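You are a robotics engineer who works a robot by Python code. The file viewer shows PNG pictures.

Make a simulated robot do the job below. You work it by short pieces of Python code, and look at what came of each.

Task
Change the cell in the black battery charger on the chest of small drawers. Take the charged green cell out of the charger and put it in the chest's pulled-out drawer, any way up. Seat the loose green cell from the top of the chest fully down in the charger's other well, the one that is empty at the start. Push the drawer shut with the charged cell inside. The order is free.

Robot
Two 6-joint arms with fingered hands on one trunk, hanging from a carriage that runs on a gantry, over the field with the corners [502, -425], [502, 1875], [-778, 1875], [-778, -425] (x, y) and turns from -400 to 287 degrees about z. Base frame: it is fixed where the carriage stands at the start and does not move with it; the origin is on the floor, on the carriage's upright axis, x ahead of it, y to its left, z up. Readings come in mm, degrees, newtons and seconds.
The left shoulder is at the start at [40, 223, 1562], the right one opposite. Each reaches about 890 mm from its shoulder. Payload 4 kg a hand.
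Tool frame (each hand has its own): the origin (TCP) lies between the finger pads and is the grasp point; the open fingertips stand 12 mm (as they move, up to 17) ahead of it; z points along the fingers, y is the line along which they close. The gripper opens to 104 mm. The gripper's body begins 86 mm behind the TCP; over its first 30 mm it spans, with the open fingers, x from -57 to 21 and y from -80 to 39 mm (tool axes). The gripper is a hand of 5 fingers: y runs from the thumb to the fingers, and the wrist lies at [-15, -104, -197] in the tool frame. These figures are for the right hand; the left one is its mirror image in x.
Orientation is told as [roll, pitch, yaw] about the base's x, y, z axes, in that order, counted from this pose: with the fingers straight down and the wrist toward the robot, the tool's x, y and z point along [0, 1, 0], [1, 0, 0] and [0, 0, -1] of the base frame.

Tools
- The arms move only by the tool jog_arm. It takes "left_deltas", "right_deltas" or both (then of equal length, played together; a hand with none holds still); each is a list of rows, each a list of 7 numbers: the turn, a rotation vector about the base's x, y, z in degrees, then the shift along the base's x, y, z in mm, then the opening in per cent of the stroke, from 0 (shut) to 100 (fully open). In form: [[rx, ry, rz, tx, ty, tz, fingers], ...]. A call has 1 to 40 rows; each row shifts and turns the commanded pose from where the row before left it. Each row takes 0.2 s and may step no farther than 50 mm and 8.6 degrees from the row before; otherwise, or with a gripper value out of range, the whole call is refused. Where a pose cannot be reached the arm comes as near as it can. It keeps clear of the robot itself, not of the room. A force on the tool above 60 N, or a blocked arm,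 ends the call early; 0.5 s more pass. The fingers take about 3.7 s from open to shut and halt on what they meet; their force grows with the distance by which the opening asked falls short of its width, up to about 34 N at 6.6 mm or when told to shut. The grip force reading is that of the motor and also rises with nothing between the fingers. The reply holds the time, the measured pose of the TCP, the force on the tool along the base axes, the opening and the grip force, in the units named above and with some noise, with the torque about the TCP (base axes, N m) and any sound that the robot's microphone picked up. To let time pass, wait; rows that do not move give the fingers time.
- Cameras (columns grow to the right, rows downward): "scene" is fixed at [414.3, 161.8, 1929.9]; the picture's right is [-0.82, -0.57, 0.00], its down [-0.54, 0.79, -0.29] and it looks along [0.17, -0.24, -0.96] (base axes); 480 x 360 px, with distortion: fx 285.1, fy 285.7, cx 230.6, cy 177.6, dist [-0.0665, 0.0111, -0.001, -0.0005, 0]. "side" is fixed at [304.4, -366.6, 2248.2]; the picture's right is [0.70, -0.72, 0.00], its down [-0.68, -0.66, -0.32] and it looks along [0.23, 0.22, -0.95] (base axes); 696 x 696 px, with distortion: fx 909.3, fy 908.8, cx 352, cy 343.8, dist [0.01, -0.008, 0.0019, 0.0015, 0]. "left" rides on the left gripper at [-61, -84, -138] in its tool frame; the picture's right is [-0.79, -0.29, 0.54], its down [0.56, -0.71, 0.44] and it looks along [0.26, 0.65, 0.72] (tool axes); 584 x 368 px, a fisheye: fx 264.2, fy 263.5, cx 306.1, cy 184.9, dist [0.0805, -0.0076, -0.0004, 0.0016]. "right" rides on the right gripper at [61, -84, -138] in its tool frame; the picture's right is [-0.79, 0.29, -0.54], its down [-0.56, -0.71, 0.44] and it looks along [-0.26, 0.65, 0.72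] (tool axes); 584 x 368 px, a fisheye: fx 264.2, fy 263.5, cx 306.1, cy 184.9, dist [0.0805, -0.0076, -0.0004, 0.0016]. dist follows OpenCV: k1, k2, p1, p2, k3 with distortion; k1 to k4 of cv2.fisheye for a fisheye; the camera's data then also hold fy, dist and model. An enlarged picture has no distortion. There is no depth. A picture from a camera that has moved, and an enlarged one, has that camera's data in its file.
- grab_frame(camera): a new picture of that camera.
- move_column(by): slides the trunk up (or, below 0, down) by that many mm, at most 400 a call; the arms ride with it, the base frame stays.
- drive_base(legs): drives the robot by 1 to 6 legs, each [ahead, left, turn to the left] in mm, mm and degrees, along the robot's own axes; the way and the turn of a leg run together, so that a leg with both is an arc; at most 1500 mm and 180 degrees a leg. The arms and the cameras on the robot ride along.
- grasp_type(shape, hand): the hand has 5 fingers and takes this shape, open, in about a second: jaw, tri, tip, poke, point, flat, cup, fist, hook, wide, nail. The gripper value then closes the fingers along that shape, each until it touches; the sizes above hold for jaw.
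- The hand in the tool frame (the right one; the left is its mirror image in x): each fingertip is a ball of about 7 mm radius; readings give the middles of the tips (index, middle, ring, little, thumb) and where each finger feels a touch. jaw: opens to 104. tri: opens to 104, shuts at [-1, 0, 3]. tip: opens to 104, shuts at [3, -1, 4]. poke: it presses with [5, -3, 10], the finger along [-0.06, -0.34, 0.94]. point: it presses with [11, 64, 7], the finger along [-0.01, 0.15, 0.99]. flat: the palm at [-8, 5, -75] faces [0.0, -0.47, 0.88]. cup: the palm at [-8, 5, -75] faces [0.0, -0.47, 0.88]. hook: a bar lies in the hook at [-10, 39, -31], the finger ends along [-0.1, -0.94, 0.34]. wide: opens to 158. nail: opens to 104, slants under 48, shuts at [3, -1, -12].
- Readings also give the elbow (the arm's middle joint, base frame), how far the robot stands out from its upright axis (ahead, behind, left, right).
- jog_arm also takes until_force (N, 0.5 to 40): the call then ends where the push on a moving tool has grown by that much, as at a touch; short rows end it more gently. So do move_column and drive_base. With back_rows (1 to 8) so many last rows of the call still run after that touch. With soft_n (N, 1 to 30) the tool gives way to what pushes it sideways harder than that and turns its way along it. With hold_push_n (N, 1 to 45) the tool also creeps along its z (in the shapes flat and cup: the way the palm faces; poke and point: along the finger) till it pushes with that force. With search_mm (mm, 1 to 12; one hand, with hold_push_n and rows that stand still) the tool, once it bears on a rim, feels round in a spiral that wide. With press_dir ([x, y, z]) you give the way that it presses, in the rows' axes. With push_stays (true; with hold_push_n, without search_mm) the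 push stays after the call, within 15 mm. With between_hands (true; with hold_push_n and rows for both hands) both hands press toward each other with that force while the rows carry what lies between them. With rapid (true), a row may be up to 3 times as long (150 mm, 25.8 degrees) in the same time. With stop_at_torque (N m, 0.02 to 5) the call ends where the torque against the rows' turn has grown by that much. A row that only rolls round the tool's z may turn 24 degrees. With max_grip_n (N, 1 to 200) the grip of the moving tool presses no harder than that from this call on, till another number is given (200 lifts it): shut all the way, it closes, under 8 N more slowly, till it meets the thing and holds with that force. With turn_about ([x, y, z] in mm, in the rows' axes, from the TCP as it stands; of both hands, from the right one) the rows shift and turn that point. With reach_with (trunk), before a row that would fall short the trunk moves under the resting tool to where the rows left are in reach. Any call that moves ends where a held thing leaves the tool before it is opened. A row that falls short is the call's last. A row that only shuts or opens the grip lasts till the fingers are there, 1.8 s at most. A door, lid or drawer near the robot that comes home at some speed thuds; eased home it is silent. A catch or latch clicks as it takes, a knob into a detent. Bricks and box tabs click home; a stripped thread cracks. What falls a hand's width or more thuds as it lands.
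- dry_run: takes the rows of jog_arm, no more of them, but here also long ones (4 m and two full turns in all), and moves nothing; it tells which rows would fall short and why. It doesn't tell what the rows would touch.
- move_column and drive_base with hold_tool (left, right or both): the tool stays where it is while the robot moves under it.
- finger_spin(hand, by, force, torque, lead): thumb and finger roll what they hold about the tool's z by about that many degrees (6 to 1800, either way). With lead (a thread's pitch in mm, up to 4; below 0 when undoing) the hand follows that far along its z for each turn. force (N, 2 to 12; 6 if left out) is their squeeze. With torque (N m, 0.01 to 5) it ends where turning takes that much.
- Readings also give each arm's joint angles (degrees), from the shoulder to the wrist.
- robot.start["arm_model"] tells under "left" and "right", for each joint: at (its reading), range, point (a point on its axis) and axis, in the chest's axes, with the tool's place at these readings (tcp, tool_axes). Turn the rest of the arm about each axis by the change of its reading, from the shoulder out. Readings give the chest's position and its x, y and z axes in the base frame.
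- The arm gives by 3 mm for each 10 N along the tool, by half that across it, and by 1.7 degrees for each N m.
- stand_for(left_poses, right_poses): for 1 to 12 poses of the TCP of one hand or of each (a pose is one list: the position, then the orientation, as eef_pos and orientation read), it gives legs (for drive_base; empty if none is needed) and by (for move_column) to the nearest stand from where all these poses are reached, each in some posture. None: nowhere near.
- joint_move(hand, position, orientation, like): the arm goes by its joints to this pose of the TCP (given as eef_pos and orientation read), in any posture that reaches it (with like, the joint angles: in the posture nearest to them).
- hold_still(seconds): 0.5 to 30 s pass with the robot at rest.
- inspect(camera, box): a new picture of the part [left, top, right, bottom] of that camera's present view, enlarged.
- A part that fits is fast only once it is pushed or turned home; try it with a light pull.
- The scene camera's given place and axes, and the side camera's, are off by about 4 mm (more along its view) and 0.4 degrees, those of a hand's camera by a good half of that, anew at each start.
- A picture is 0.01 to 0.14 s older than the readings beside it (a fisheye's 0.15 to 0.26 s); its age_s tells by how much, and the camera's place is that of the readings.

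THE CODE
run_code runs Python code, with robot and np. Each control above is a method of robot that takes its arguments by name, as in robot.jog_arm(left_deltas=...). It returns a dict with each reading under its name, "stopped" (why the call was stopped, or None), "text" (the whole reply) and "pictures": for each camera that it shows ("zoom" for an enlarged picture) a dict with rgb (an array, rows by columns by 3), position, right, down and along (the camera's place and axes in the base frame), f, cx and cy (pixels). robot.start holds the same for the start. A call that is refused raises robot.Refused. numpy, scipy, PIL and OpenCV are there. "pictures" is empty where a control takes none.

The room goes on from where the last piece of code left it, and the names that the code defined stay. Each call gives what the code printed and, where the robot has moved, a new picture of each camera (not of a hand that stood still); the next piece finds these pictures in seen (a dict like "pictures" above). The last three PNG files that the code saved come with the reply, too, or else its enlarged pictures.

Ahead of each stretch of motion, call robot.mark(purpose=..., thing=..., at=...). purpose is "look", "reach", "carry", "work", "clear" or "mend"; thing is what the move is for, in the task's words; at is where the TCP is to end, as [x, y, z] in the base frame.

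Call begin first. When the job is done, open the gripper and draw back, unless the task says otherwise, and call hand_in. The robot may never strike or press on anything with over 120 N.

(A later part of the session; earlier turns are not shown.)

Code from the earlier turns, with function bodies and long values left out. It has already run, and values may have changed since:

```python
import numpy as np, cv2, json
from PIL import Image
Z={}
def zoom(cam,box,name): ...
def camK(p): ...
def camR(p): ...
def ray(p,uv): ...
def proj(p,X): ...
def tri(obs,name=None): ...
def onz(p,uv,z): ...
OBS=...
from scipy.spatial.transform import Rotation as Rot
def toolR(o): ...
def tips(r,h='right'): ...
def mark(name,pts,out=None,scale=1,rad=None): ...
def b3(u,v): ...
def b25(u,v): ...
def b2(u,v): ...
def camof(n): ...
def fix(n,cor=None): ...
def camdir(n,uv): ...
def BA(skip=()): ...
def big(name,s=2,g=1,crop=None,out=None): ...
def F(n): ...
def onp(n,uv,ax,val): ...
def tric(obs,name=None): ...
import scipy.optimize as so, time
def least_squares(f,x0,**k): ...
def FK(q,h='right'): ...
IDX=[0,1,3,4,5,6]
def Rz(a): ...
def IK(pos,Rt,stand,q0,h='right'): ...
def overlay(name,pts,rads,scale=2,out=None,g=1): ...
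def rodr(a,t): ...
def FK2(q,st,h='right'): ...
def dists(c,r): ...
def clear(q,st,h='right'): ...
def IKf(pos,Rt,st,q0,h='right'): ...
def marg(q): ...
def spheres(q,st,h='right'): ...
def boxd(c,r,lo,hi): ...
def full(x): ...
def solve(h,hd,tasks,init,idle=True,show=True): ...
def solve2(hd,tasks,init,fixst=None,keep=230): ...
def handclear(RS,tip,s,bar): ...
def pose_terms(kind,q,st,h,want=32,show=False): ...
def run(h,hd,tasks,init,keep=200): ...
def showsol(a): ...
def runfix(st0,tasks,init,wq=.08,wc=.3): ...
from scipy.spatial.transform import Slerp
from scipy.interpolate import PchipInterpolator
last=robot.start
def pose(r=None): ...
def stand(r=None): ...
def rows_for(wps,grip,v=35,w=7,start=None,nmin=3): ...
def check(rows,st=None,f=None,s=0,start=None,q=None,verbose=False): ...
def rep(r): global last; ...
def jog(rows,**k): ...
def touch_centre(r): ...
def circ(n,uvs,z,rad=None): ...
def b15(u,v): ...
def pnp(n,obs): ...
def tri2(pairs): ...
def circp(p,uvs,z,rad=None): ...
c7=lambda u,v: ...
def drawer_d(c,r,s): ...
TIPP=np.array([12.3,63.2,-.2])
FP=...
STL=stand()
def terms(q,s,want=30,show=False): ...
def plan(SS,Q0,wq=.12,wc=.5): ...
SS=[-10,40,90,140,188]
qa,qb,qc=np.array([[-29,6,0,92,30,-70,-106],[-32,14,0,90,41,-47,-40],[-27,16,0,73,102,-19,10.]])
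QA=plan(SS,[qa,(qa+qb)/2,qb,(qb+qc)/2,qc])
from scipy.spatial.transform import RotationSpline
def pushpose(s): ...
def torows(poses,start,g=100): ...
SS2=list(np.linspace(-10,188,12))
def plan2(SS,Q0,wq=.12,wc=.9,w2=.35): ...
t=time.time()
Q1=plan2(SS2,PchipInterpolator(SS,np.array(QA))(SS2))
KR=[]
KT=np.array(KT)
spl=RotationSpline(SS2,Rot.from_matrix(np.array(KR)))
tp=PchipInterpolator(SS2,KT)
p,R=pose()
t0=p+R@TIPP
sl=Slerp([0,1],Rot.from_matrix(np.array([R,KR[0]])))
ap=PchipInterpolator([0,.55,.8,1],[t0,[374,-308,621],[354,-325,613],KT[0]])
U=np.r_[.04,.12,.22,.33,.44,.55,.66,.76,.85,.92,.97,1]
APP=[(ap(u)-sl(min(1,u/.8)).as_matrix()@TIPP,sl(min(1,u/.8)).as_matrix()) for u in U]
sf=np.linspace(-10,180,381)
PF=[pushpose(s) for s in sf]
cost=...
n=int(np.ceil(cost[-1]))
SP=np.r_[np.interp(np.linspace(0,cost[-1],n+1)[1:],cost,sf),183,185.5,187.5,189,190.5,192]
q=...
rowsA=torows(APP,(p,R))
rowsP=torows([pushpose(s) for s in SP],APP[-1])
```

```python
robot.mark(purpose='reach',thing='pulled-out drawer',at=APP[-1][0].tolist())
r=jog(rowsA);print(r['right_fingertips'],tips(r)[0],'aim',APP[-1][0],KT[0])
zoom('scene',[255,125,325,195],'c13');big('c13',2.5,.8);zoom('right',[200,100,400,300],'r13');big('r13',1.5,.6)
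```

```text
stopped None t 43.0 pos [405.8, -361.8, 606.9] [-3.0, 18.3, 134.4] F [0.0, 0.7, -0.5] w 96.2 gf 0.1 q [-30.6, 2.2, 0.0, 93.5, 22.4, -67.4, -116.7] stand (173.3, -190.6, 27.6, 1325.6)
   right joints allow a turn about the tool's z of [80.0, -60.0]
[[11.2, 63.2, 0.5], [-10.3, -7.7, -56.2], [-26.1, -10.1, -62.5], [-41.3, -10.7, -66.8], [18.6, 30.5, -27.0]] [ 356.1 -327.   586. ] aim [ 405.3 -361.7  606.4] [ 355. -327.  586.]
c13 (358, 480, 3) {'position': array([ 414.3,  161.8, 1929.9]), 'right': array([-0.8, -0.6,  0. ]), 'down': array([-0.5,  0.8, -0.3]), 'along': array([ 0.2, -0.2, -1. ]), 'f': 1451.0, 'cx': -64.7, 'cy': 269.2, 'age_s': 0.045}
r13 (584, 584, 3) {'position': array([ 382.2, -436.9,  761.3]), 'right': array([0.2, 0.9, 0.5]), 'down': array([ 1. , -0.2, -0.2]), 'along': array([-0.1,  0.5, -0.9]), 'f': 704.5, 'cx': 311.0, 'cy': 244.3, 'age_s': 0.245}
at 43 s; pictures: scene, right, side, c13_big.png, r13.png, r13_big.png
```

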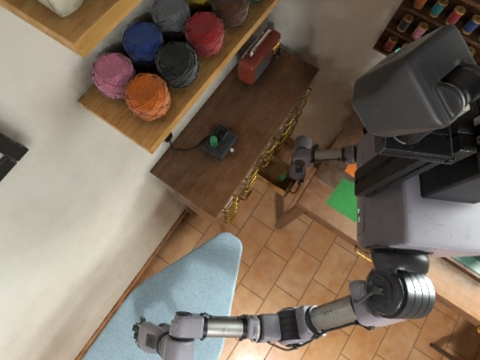

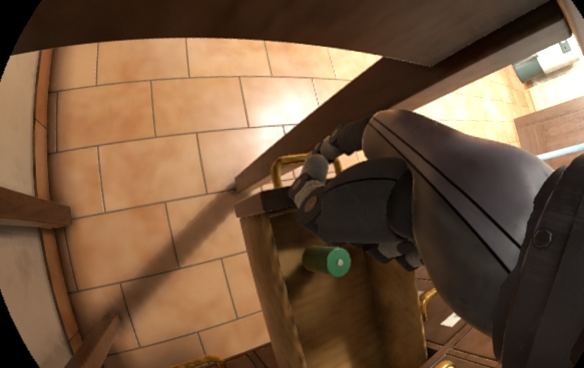

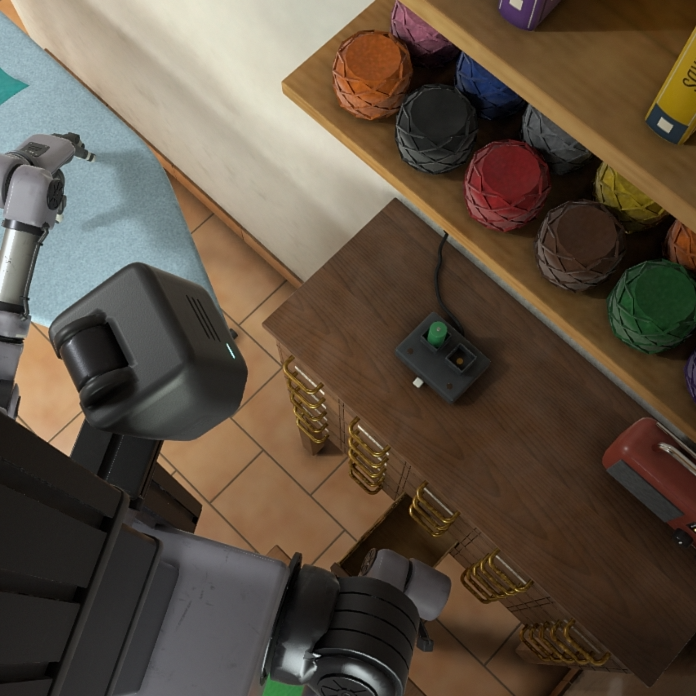

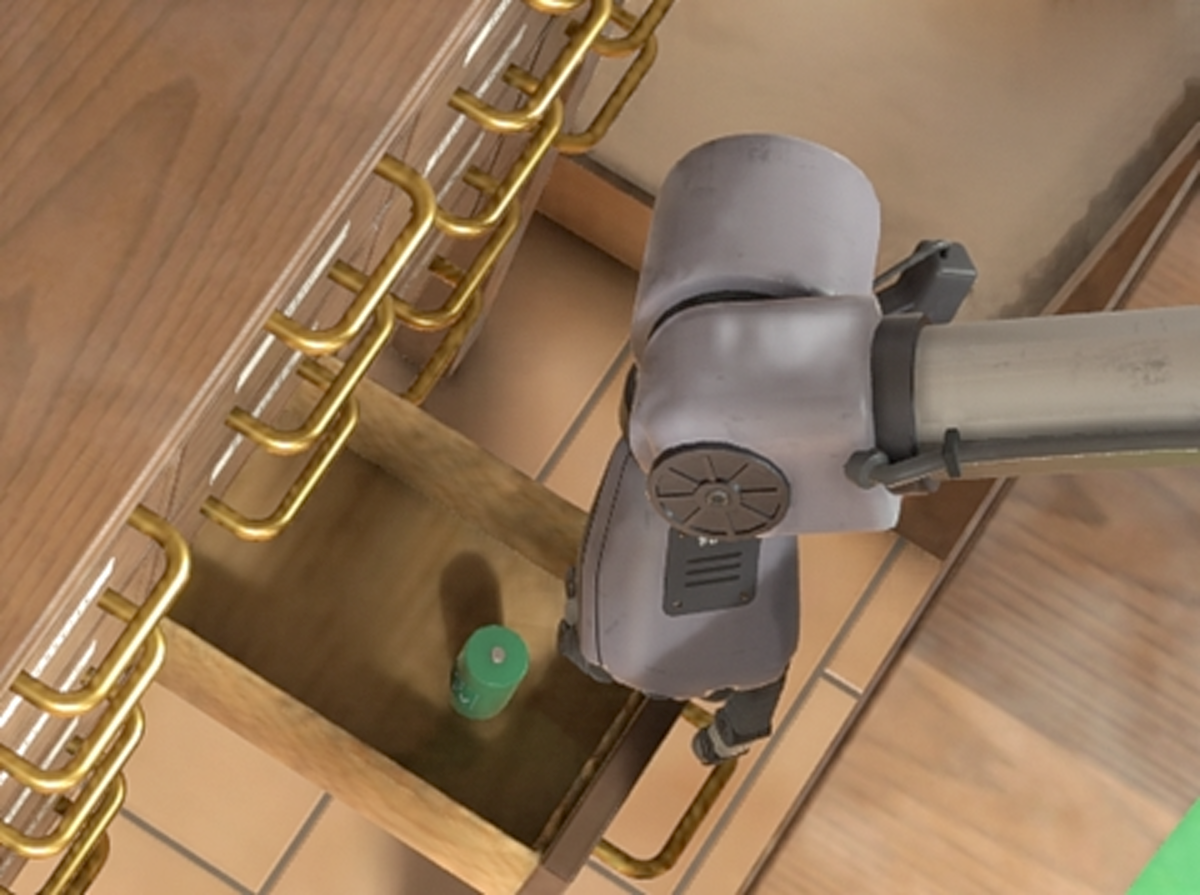

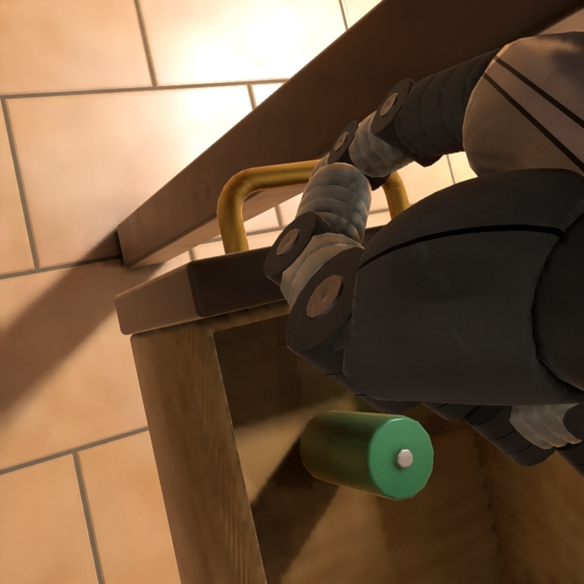

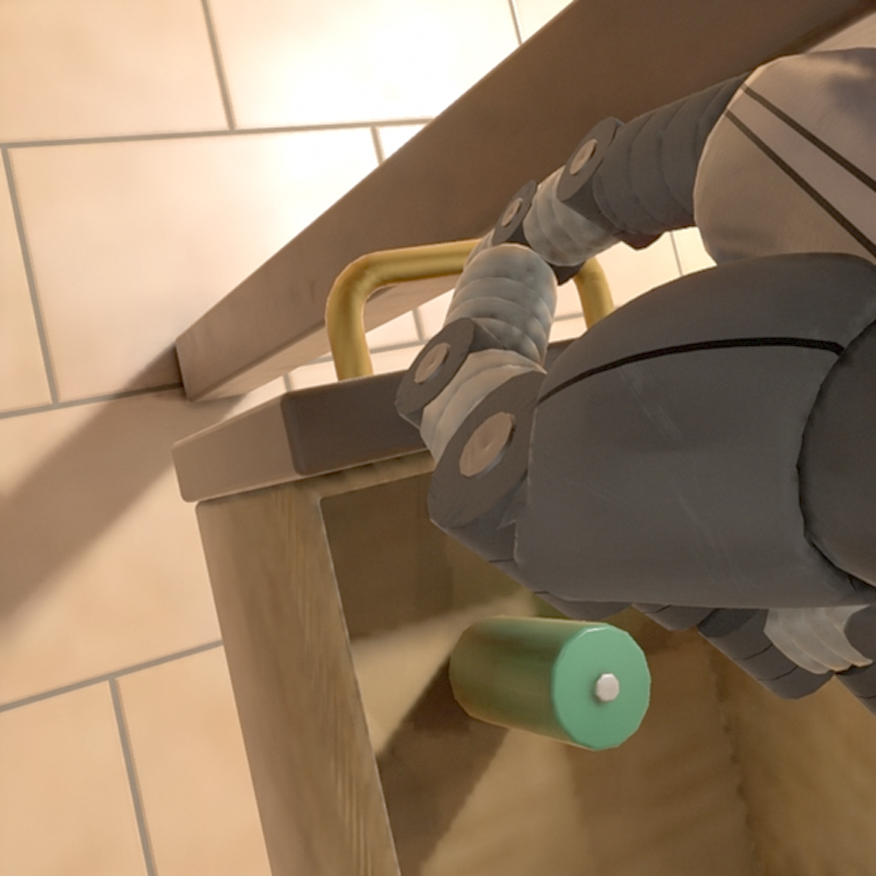

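```python
a=tric({**OBS['dr_front_r'],'r13':b15(284,393),'r11':b2(94,545)},'corner');assert abs(a[2]-599)<5
robot.mark(purpose='work',thing='pulled-out drawer',at=pushpose(188)[0].tolist())
r=jog(rowsP,until_force=10);print(r['right_fingertips'],tips(r)[0]);R_J=r
zoom('scene',[240,120,320,200],'c14');big('c14',2.5,.8);zoom('right',[150,40,430,320],'r14');big('r14',1.5,.6)
```

```text
corner [ 371.8 -381.6  603.9] [2.2, 1.2, 1.5, 1.4]
stopped None t 52.1 pos [495.0, -317.3, 594.8] [57.1, 28.8, -16.5] F [-4.7, 0.8, 1.6] w 0.0 gf 0.1 q [-24.9, 16.6, 0.0, 67.7, 112.1, -21.4, -13.4] stand (171.8, -190.8, 27.6, 1326.6)
   right_touch [[16.3, 68.0, -2.8], None, None, None, None]
   right joints allow a turn about the tool's z of [0.0, 0.0]
   heard thud
[[10.3, 63.0, 1.6], [-10.3, -7.7, -56.2], [-26.1, -10.1, -62.5], [-41.3, -10.7, -66.8], [18.6, 30.5, -27.0]] [ 553.5 -327.4  571.3]
c14 (358, 480, 3) {'position': array([ 414.3,  161.8, 1929.9]), 'right': array([-0.8, -0.6,  0. ]), 'down': array([-0.5,  0.8, -0.3]), 'along': array([ 0.2, -0.2, -1. ]), 'f': 1268.9, 'cx': 18.1, 'cy': 257.8, 'age_s': 0.043}
r14 (584, 584, 3) {'position': array([ 459.3, -394.4,  747.7]), 'right': array([-0.2, -0.9, -0.5]), 'down': array([-0.9,  0.3, -0.3]), 'along': array([ 0.4,  0.4, -0.8]), 'f': 458.5, 'cx': 330.7, 'cy': 304.0, 'age_s': 0.243}
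at 52 s; pictures: scene, right, side, c14_big.png, r14.png, r14_big.png
```

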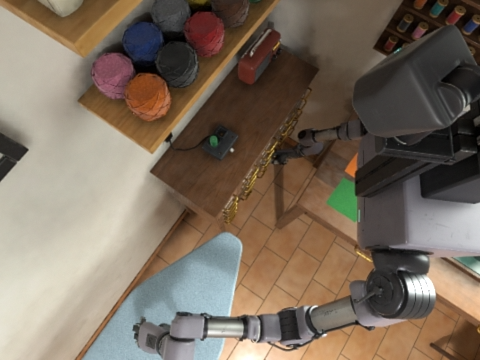

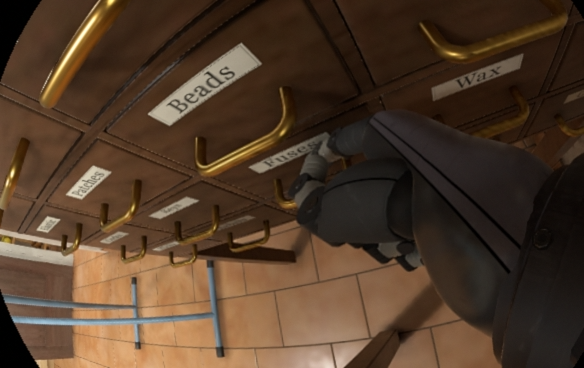

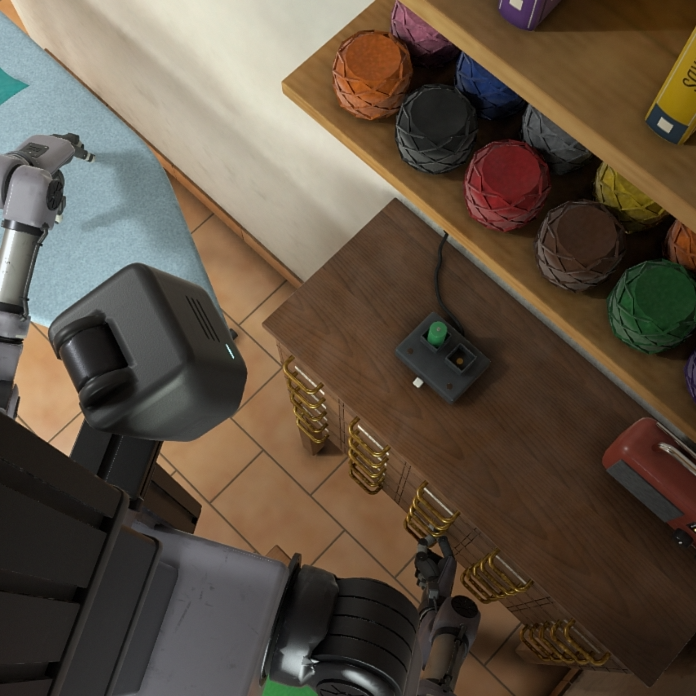

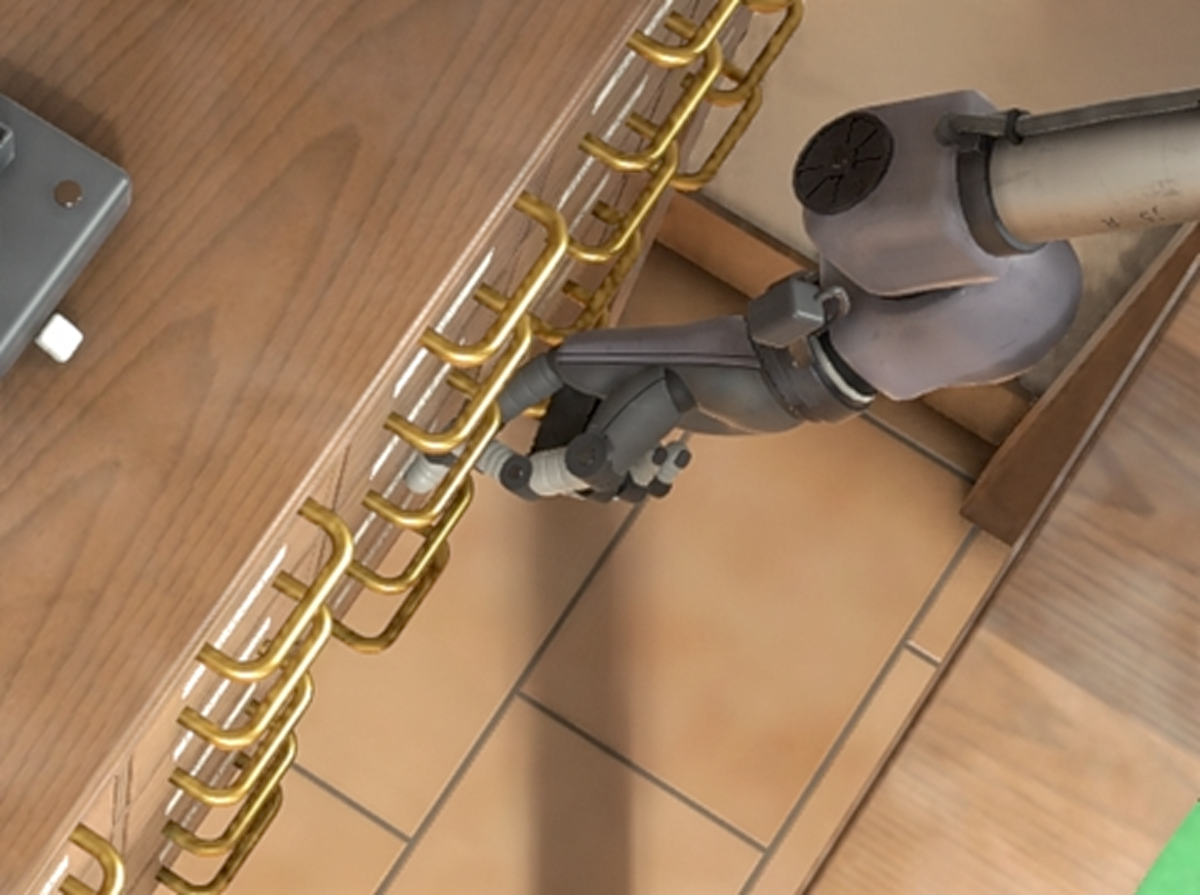

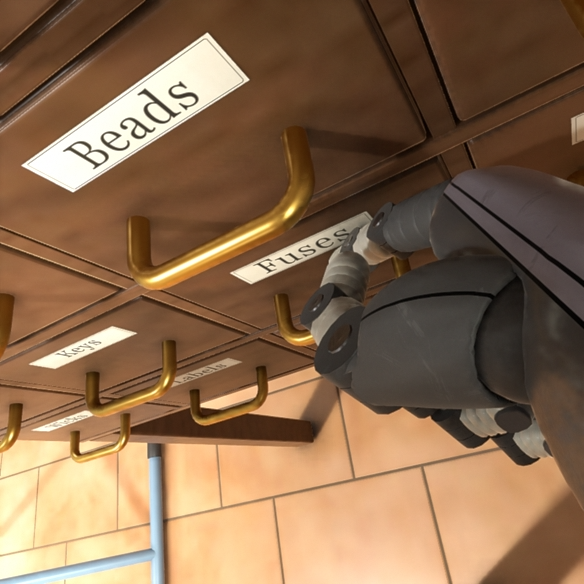

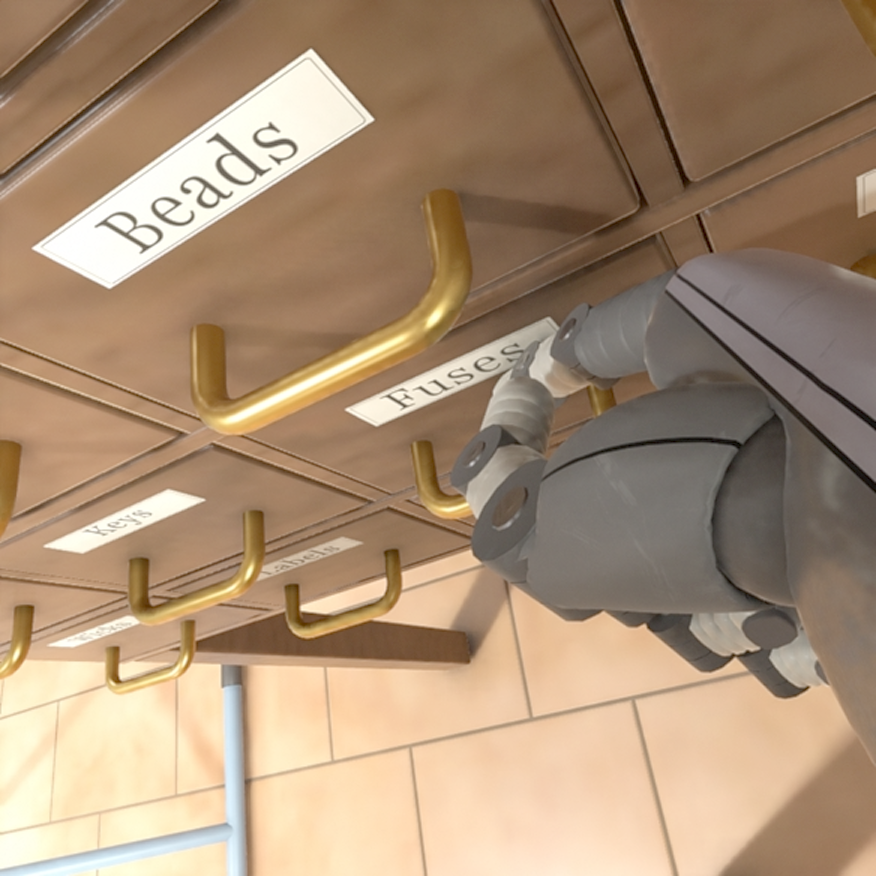

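```python
print([l for l in r['text'].split('\n') if 'heard' in l or 'thud' in l])
k=[onp('r14',b15(*uv),0,560.5) for uv in [(44,546),(170,489),(857,177)]];print('neighbour label tops',k)
zl=np.polyfit([a[1] for a in k],[a[2] for a in k],1)
print('fuses',onp('r14',b15(345,409),2,np.polyval(zl,-283)),onp('r14',b15(548,316),2,np.polyval(zl,-347)))
hk=[onp('r14',b15(*uv),0,560.5) for uv in [(138,559),(253,512)]];print(hk,onp('r14',b15(421,443),2,hk[1][2]))
zoom('right',[310,60,410,160],'r15');zoom('right',[170,130,300,240],'r16');zoom('side',[380,465,500,585],'s15')
def posetip(t,R): return (np.array(t,float)-R@TIPP,R)
p,R=pose();t0=p+R@TIPP
def trial(wps):
    rows=rows_for([posetip(t,toolR(o)) for t,o in wps],100,v=22,w=6);check(rows,f=np.r_[FP,[[*TIPP,7]]],s=188,verbose=True);return rows
rowsO=trial([([528,-330,582],(52,27,-9)),([488,-333,612],(35,20,12)),([462,-335,680],(20,18,35)),([455,-335,780],(8,12,55)),([465,-335,880],(0,0,62))])
print(robot.dry_run(right_deltas=rowsO)['text'])
```

```text
['heard: thud']
neighbour label tops [array([ 560.5, -138.7,  595.6]), array([ 560.5, -207.7,  595.9]), array([ 560.5, -428.9,  597.2])]
fuses [ 560.7 -283.9  596.4] [ 560.9 -352.2  596.7]
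[array([ 560.5, -141.4,  558. ]), array([ 560.5, -207.6,  558.4])] [ 560.8 -286.2  558.4]
r15 (584, 584, 3) {'position': array([ 459.3, -394.4,  747.7]), 'right': array([-0.2, -0.9, -0.5]), 'down': array([-0.9,  0.3, -0.3]), 'along': array([ 0.4,  0.4, -0.8]), 'f': 1355.8, 'cx': -13.5, 'cy': 712.4, 'age_s': 0.243}
r16 (584, 584, 3) {'position': array([ 459.3, -394.4,  747.7]), 'right': array([-0.2, -0.9, -0.5]), 'down': array([-0.9,  0.3, -0.3]), 'along': array([ 0.4,  0.4, -0.8]), 'f': 1088.4, 'cx': 608.8, 'cy': 291.3, 'age_s': 0.243}
s15 (696, 696, 3) {'position': array([ 304.4, -366.6, 2248.2]), 'right': array([ 0.7, -0.7,  0. ]), 'down': array([-0.7, -0.7, -0.3]), 'along': array([ 0.2,  0.2, -0.9]), 'f': 5279.9, 'cx': -162.0, 'cy': -702.5, 'age_s': 0.046}
0 [ 490. -319.  596.] [-26.  16.   0.  69. 109. -22. -12.] 0.1 (21, 'h2', 'h32') 3
1 [ 478. -323.  599.] [-27.  16.   0.  72. 102. -22.  -9.] 0.0 (24, 'k1', 'h32') 13
2 [ 466. -328.  602.] [-29.  16.   0.  75.  93. -23.  -4.] 0.0 (26, 'w1', 'table') 16
3 [ 457. -334.  606.] [-31.  16.   0.  79.  86. -24.  -2.] 0.0 (24, 'w1', 'table') 16
4 [ 449. -338.  610.] [-33.  16.   0.  81.  79. -25.  -1.] 0.0 (25, 'rim', 'table') 15
5 [ 442. -343.  614.] [-34.  16.   0.  84.  72. -27.   1.] 0.0 (26, 'rim', 'table') 16
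6 [ 436. -348.  618.] [-35.  16.   0.  87.  66. -29.   1.] 0.0 (30, 'w1', 'table') 19
7 [ 432. -353.  623.] [-36.  16.   0.  89.  61. -31.   2.] 0.0 (34, 'w1', 'table') 23
8 [ 428. -357.  630.] [-37.  16.   0.  92.  56. -33.   2.] 0.0 (35, 'k3', 'h32') 27
9 [ 425. -362.  639.] [-39.  17.   0.  95.  52. -35.   1.] 0.0 (39, 'k3', 'h32') 32
10 [ 423. -367.  650.] [-40.  17.   0.  99.  48. -38.   0.] 0.0 (40, 'h3', 'h31') 36
11 [ 420. -371.  664.] [-42.  18.   0. 103.  44. -40.  -1.] 0.0 (33, 'k3', 'h31') 43
12 [ 419. -376.  679.] [-43.  19.   0. 107.  40. -43.  -2.] 0.0 (27, 'k3', 'h31') 46
13 [ 418. -379.  694.] [-45.  19.   0. 111.  37. -47.  -3.] 0.0 (26, 'k3', 'h31') 41
14 [ 419. -383.  711.] [-47.  21.   0. 115.  36. -47.  -5.] 0.0 (31, 'k3', 'h31') 39
15 [ 421. -386.  732.] [-49.  23.   0. 119.  34. -48.  -7.] 0.0 (33, 'h3', 'h30') 44
16 [ 424. -389.  754.] [-52.  25.   0. 124.  33. -48.  -8.] 0.0 (25, 'k3', 'h30') 42
17 [ 427. -392.  776.] [-54.  28.   0. 128.  31. -49.  -9.] 0.0 (25, 'k3', 'h30') 32
18 [ 430. -393.  797.] [-57.  32.   0. 132.  29. -47.  -9.] 0.0 (25, 'elbow', 'rack') 32
19 [ 433. -395.  817.] [-62.  38.   0. 135.  26. -40.  -4.] 0.1 (2, 'elbow', 'rack') 38
20 [ 437. -396.  838.] [-66.  45.   0. 137.  19. -33.   4.] 17.5 (-19, 'elbow', 'rack') 47
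21 [ 441. -396.  858.] [-66.  63.   0. 133. -25. -18.  55.] 110.4 (-39, 'elbow', 'rack') 50
22 [ 445. -397.  873.] [-66.  62.   0. 134. -29. -17.  55.] 117.3 (-39, 'elbow', 'rack') 53
23 [ 446. -397.  880.] [-66.  61.   0. 135. -31. -18.  55.] 118.9 (-39, 'elbow', 'rack') 54
24 rows; worst (-39, 'elbow', 'rack', 21) fingers 3 end [ 446.2 -396.6  879.8] [-66.  61.   0. 135. -31. -18.  55.]
right hand would fall short: row 21, 22, 23, 24 (row 21: joint 1 at its end (1 is at the shoulder); short by 6.0 mm and 1.0 degrees; the last pose is in reach with the trunk moved by 100.0 mm; with reach_with the robot looks for a place from which the rows are in reach)
right fingertips at the last pose, as now bent (base frame): [[469.0, -336.0, 880.0], [454.0, -408.0, 938.0], [467.0, -418.0, 944.0], [481.0, -427.0, 948.0], [447.0, -362.0, 908.0]]
at 52 s; pictures: scene, side, r15.png, r16.png, s15.png
```

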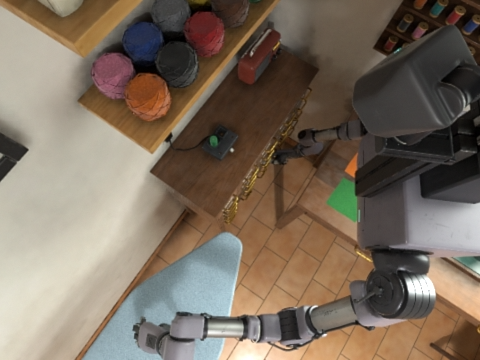

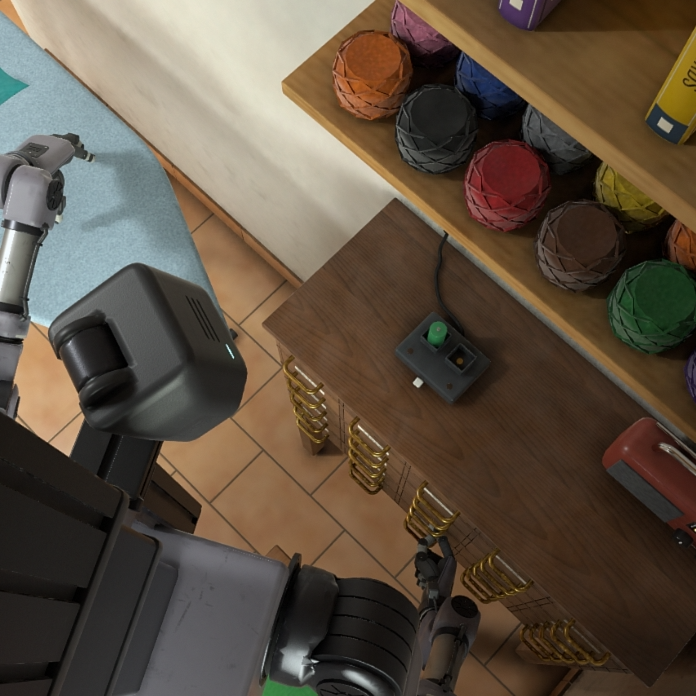

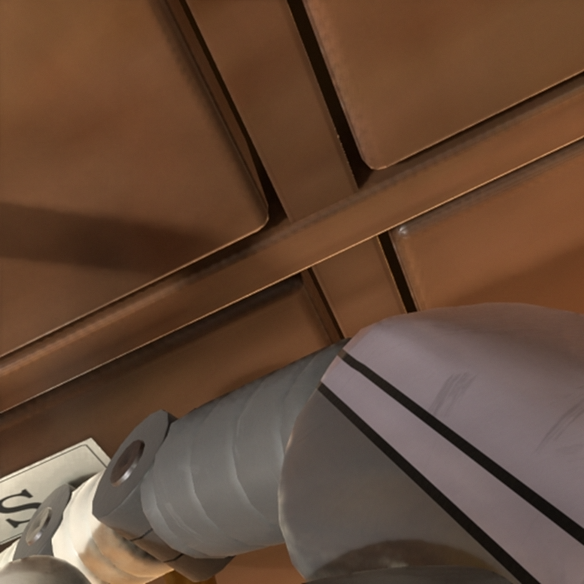

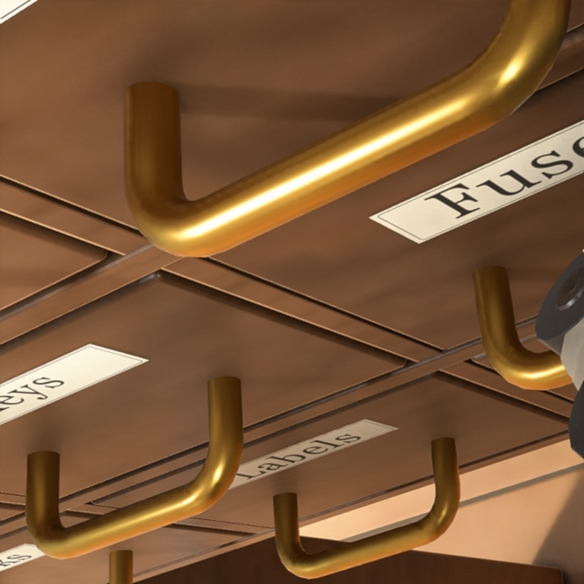

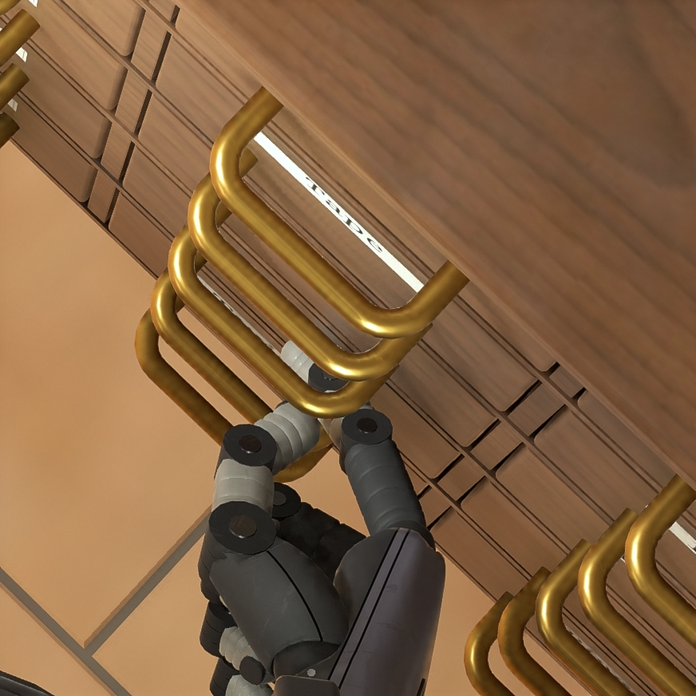

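```python
wps=[([528,-328,584],(52,27,-9)),([488,-328,614],(37,22,10)),([455,-322,690],(25,20,27)),([450,-315,745],(22,18,30))]
rowsO=rows_for([posetip(t,toolR(o)) for t,o in wps],100,v=24,w=6.5);FF=np.r_[FP,[[*TIPP,7]]]
q=check(rowsO,f=FF,s=188);st=stand()
cl=[clear(q,(*st[:3],st[3]+dz)) for dz in range(0,240,15)];print(min(cl))
d=robot.dry_run(right_deltas=rowsO)['text'];assert d.startswith('every') and min(cl)[0]>18,d
e=posetip(wps[-1][0],toolR(wps[-1][1]))[0]
robot.mark(purpose='clear',thing='drawer',at=(e+[0,0,235]).tolist())
r=jog(rowsO)
assert r['stopped'] is None
r=rep(robot.move_column(by=235))
r=rep(robot.grasp_type(shape='jaw',hand='right'))
zoom('side',[385,300,505,420],'s17');zoom('scene',[190,110,250,170],'c17');zoom('scene',[240,120,320,200],'c18');big('c18',2.5,.8)
import os
for n in ('s17','c17'): Image.fromarray(Z[n]['rgb']).save(n+'.png')
```

```text
15 rows; worst (21, 'h2', 'h32', 0) fingers 3 end [ 402.3 -355.6  760. ] [-52.  18.   0. 125.  30. -50.  10.]
(48, 'k3', 'h30')
stopped None t 55.5 pos [404.1, -355.6, 762.3] [21.9, 17.8, 30.1] F [-0.3, 0.6, 0.0] w 0.0 gf 0.2 q [-52.3, 18.9, 0.0, 125.7, 30.2, -50.1, 10.3] stand (172.8, -191.1, 27.6, 1326.7)
   right joints allow a turn about the tool's z of [50.0, -130.0]
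stopped None t 58.8 pos [403.7, -357.6, 995.8] [22.0, 17.8, 30.2] F [-0.4, -0.5, -0.3] w 0.0 gf 0.0 q [-52.2, 18.9, 0.0, 125.6, 30.4, -50.0, 10.2] stand (171.3, -191.8, 27.6, 1561.8)
stopped None t 59.7 pos [403.5, -357.8, 996.2] [22.0, 17.8, 30.2] F [0.3, -1.0, -0.5] w 98.0 gf 0.1 q [-52.3, 19.0, 0.0, 125.7, 30.4, -50.1, 10.3] stand (171.3, -191.8, 27.6, 1561.8)
s17 (696, 696, 3) {'position': array([ 304.4, -366.6, 2248.2]), 'right': array([ 0.7, -0.7,  0. ]), 'down': array([-0.7, -0.7, -0.3]), 'along': array([ 0.2,  0.2, -0.9]), 'f': 5272.7, 'cx': -190.9, 'cy': 254.3, 'age_s': 0.029}
c17 (358, 480, 3) {'position': array([ 414.3,  161.8, 1929.9]), 'right': array([-0.8, -0.6,  0. ]), 'down': array([-0.5,  0.8, -0.3]), 'along': array([ 0.2, -0.2, -1. ]), 'f': 1699.4, 'cx': 303.4, 'cy': 403.5, 'age_s': 0.027}
c18 (358, 480, 3) {'position': array([ 414.3,  161.8, 1929.9]), 'right': array([-0.8, -0.6,  0. ]), 'down': array([-0.5,  0.8, -0.3]), 'along': array([ 0.2, -0.2, -1. ]), 'f': 1268.9, 'cx': 18.1, 'cy': 257.8, 'age_s': 0.027}
at 60 s; pictures: scene, right, left, side, c18_big.png, s17.png, c17.png
```

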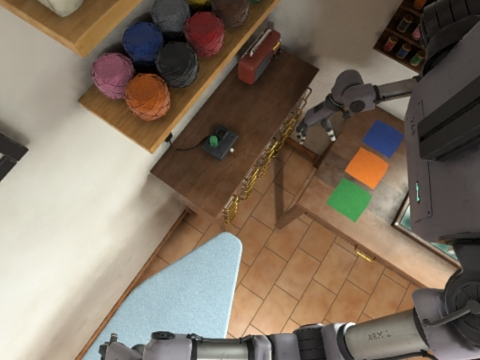

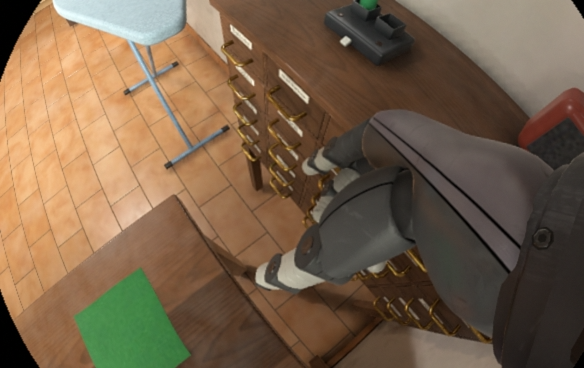

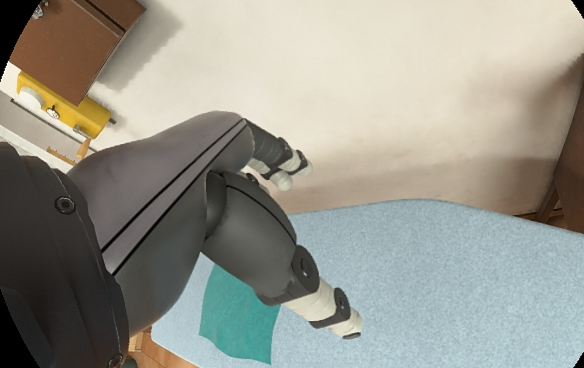

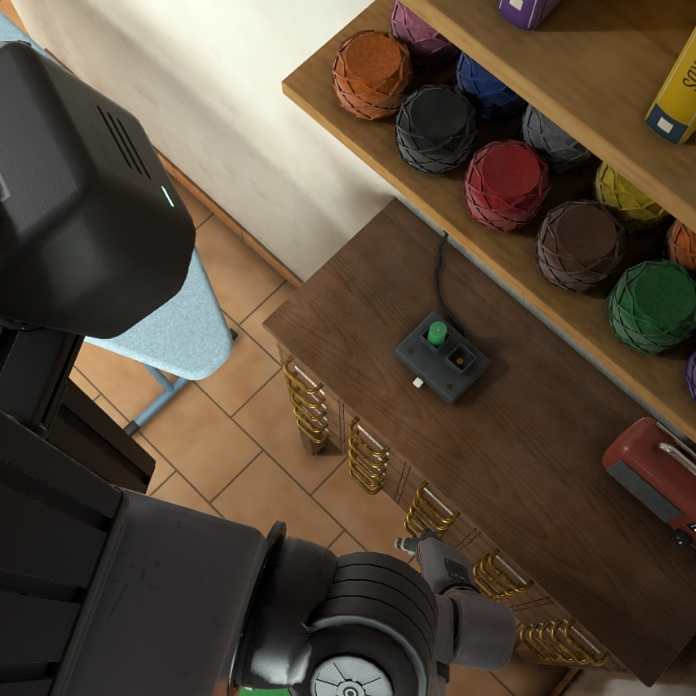

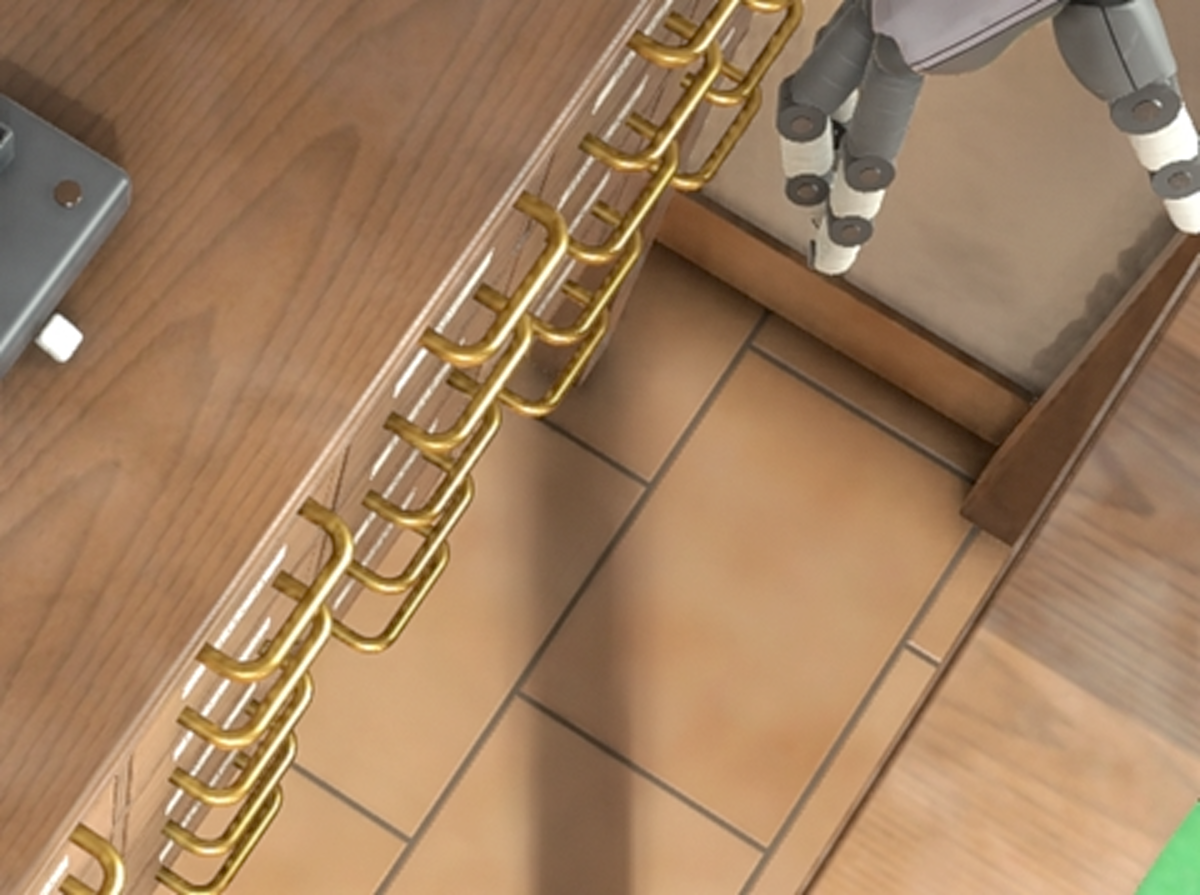

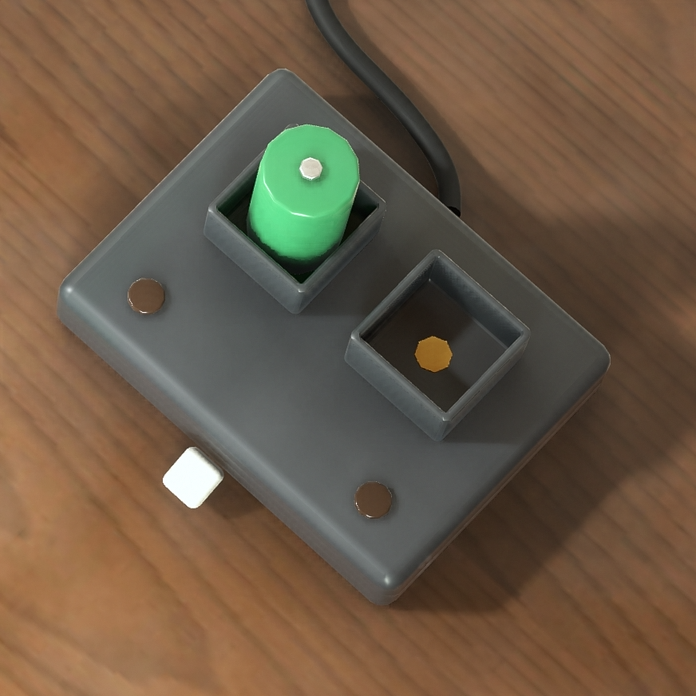

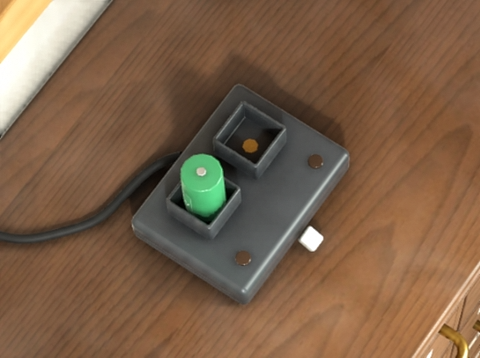

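Request:
hand_in()

```text
Handed in.
```

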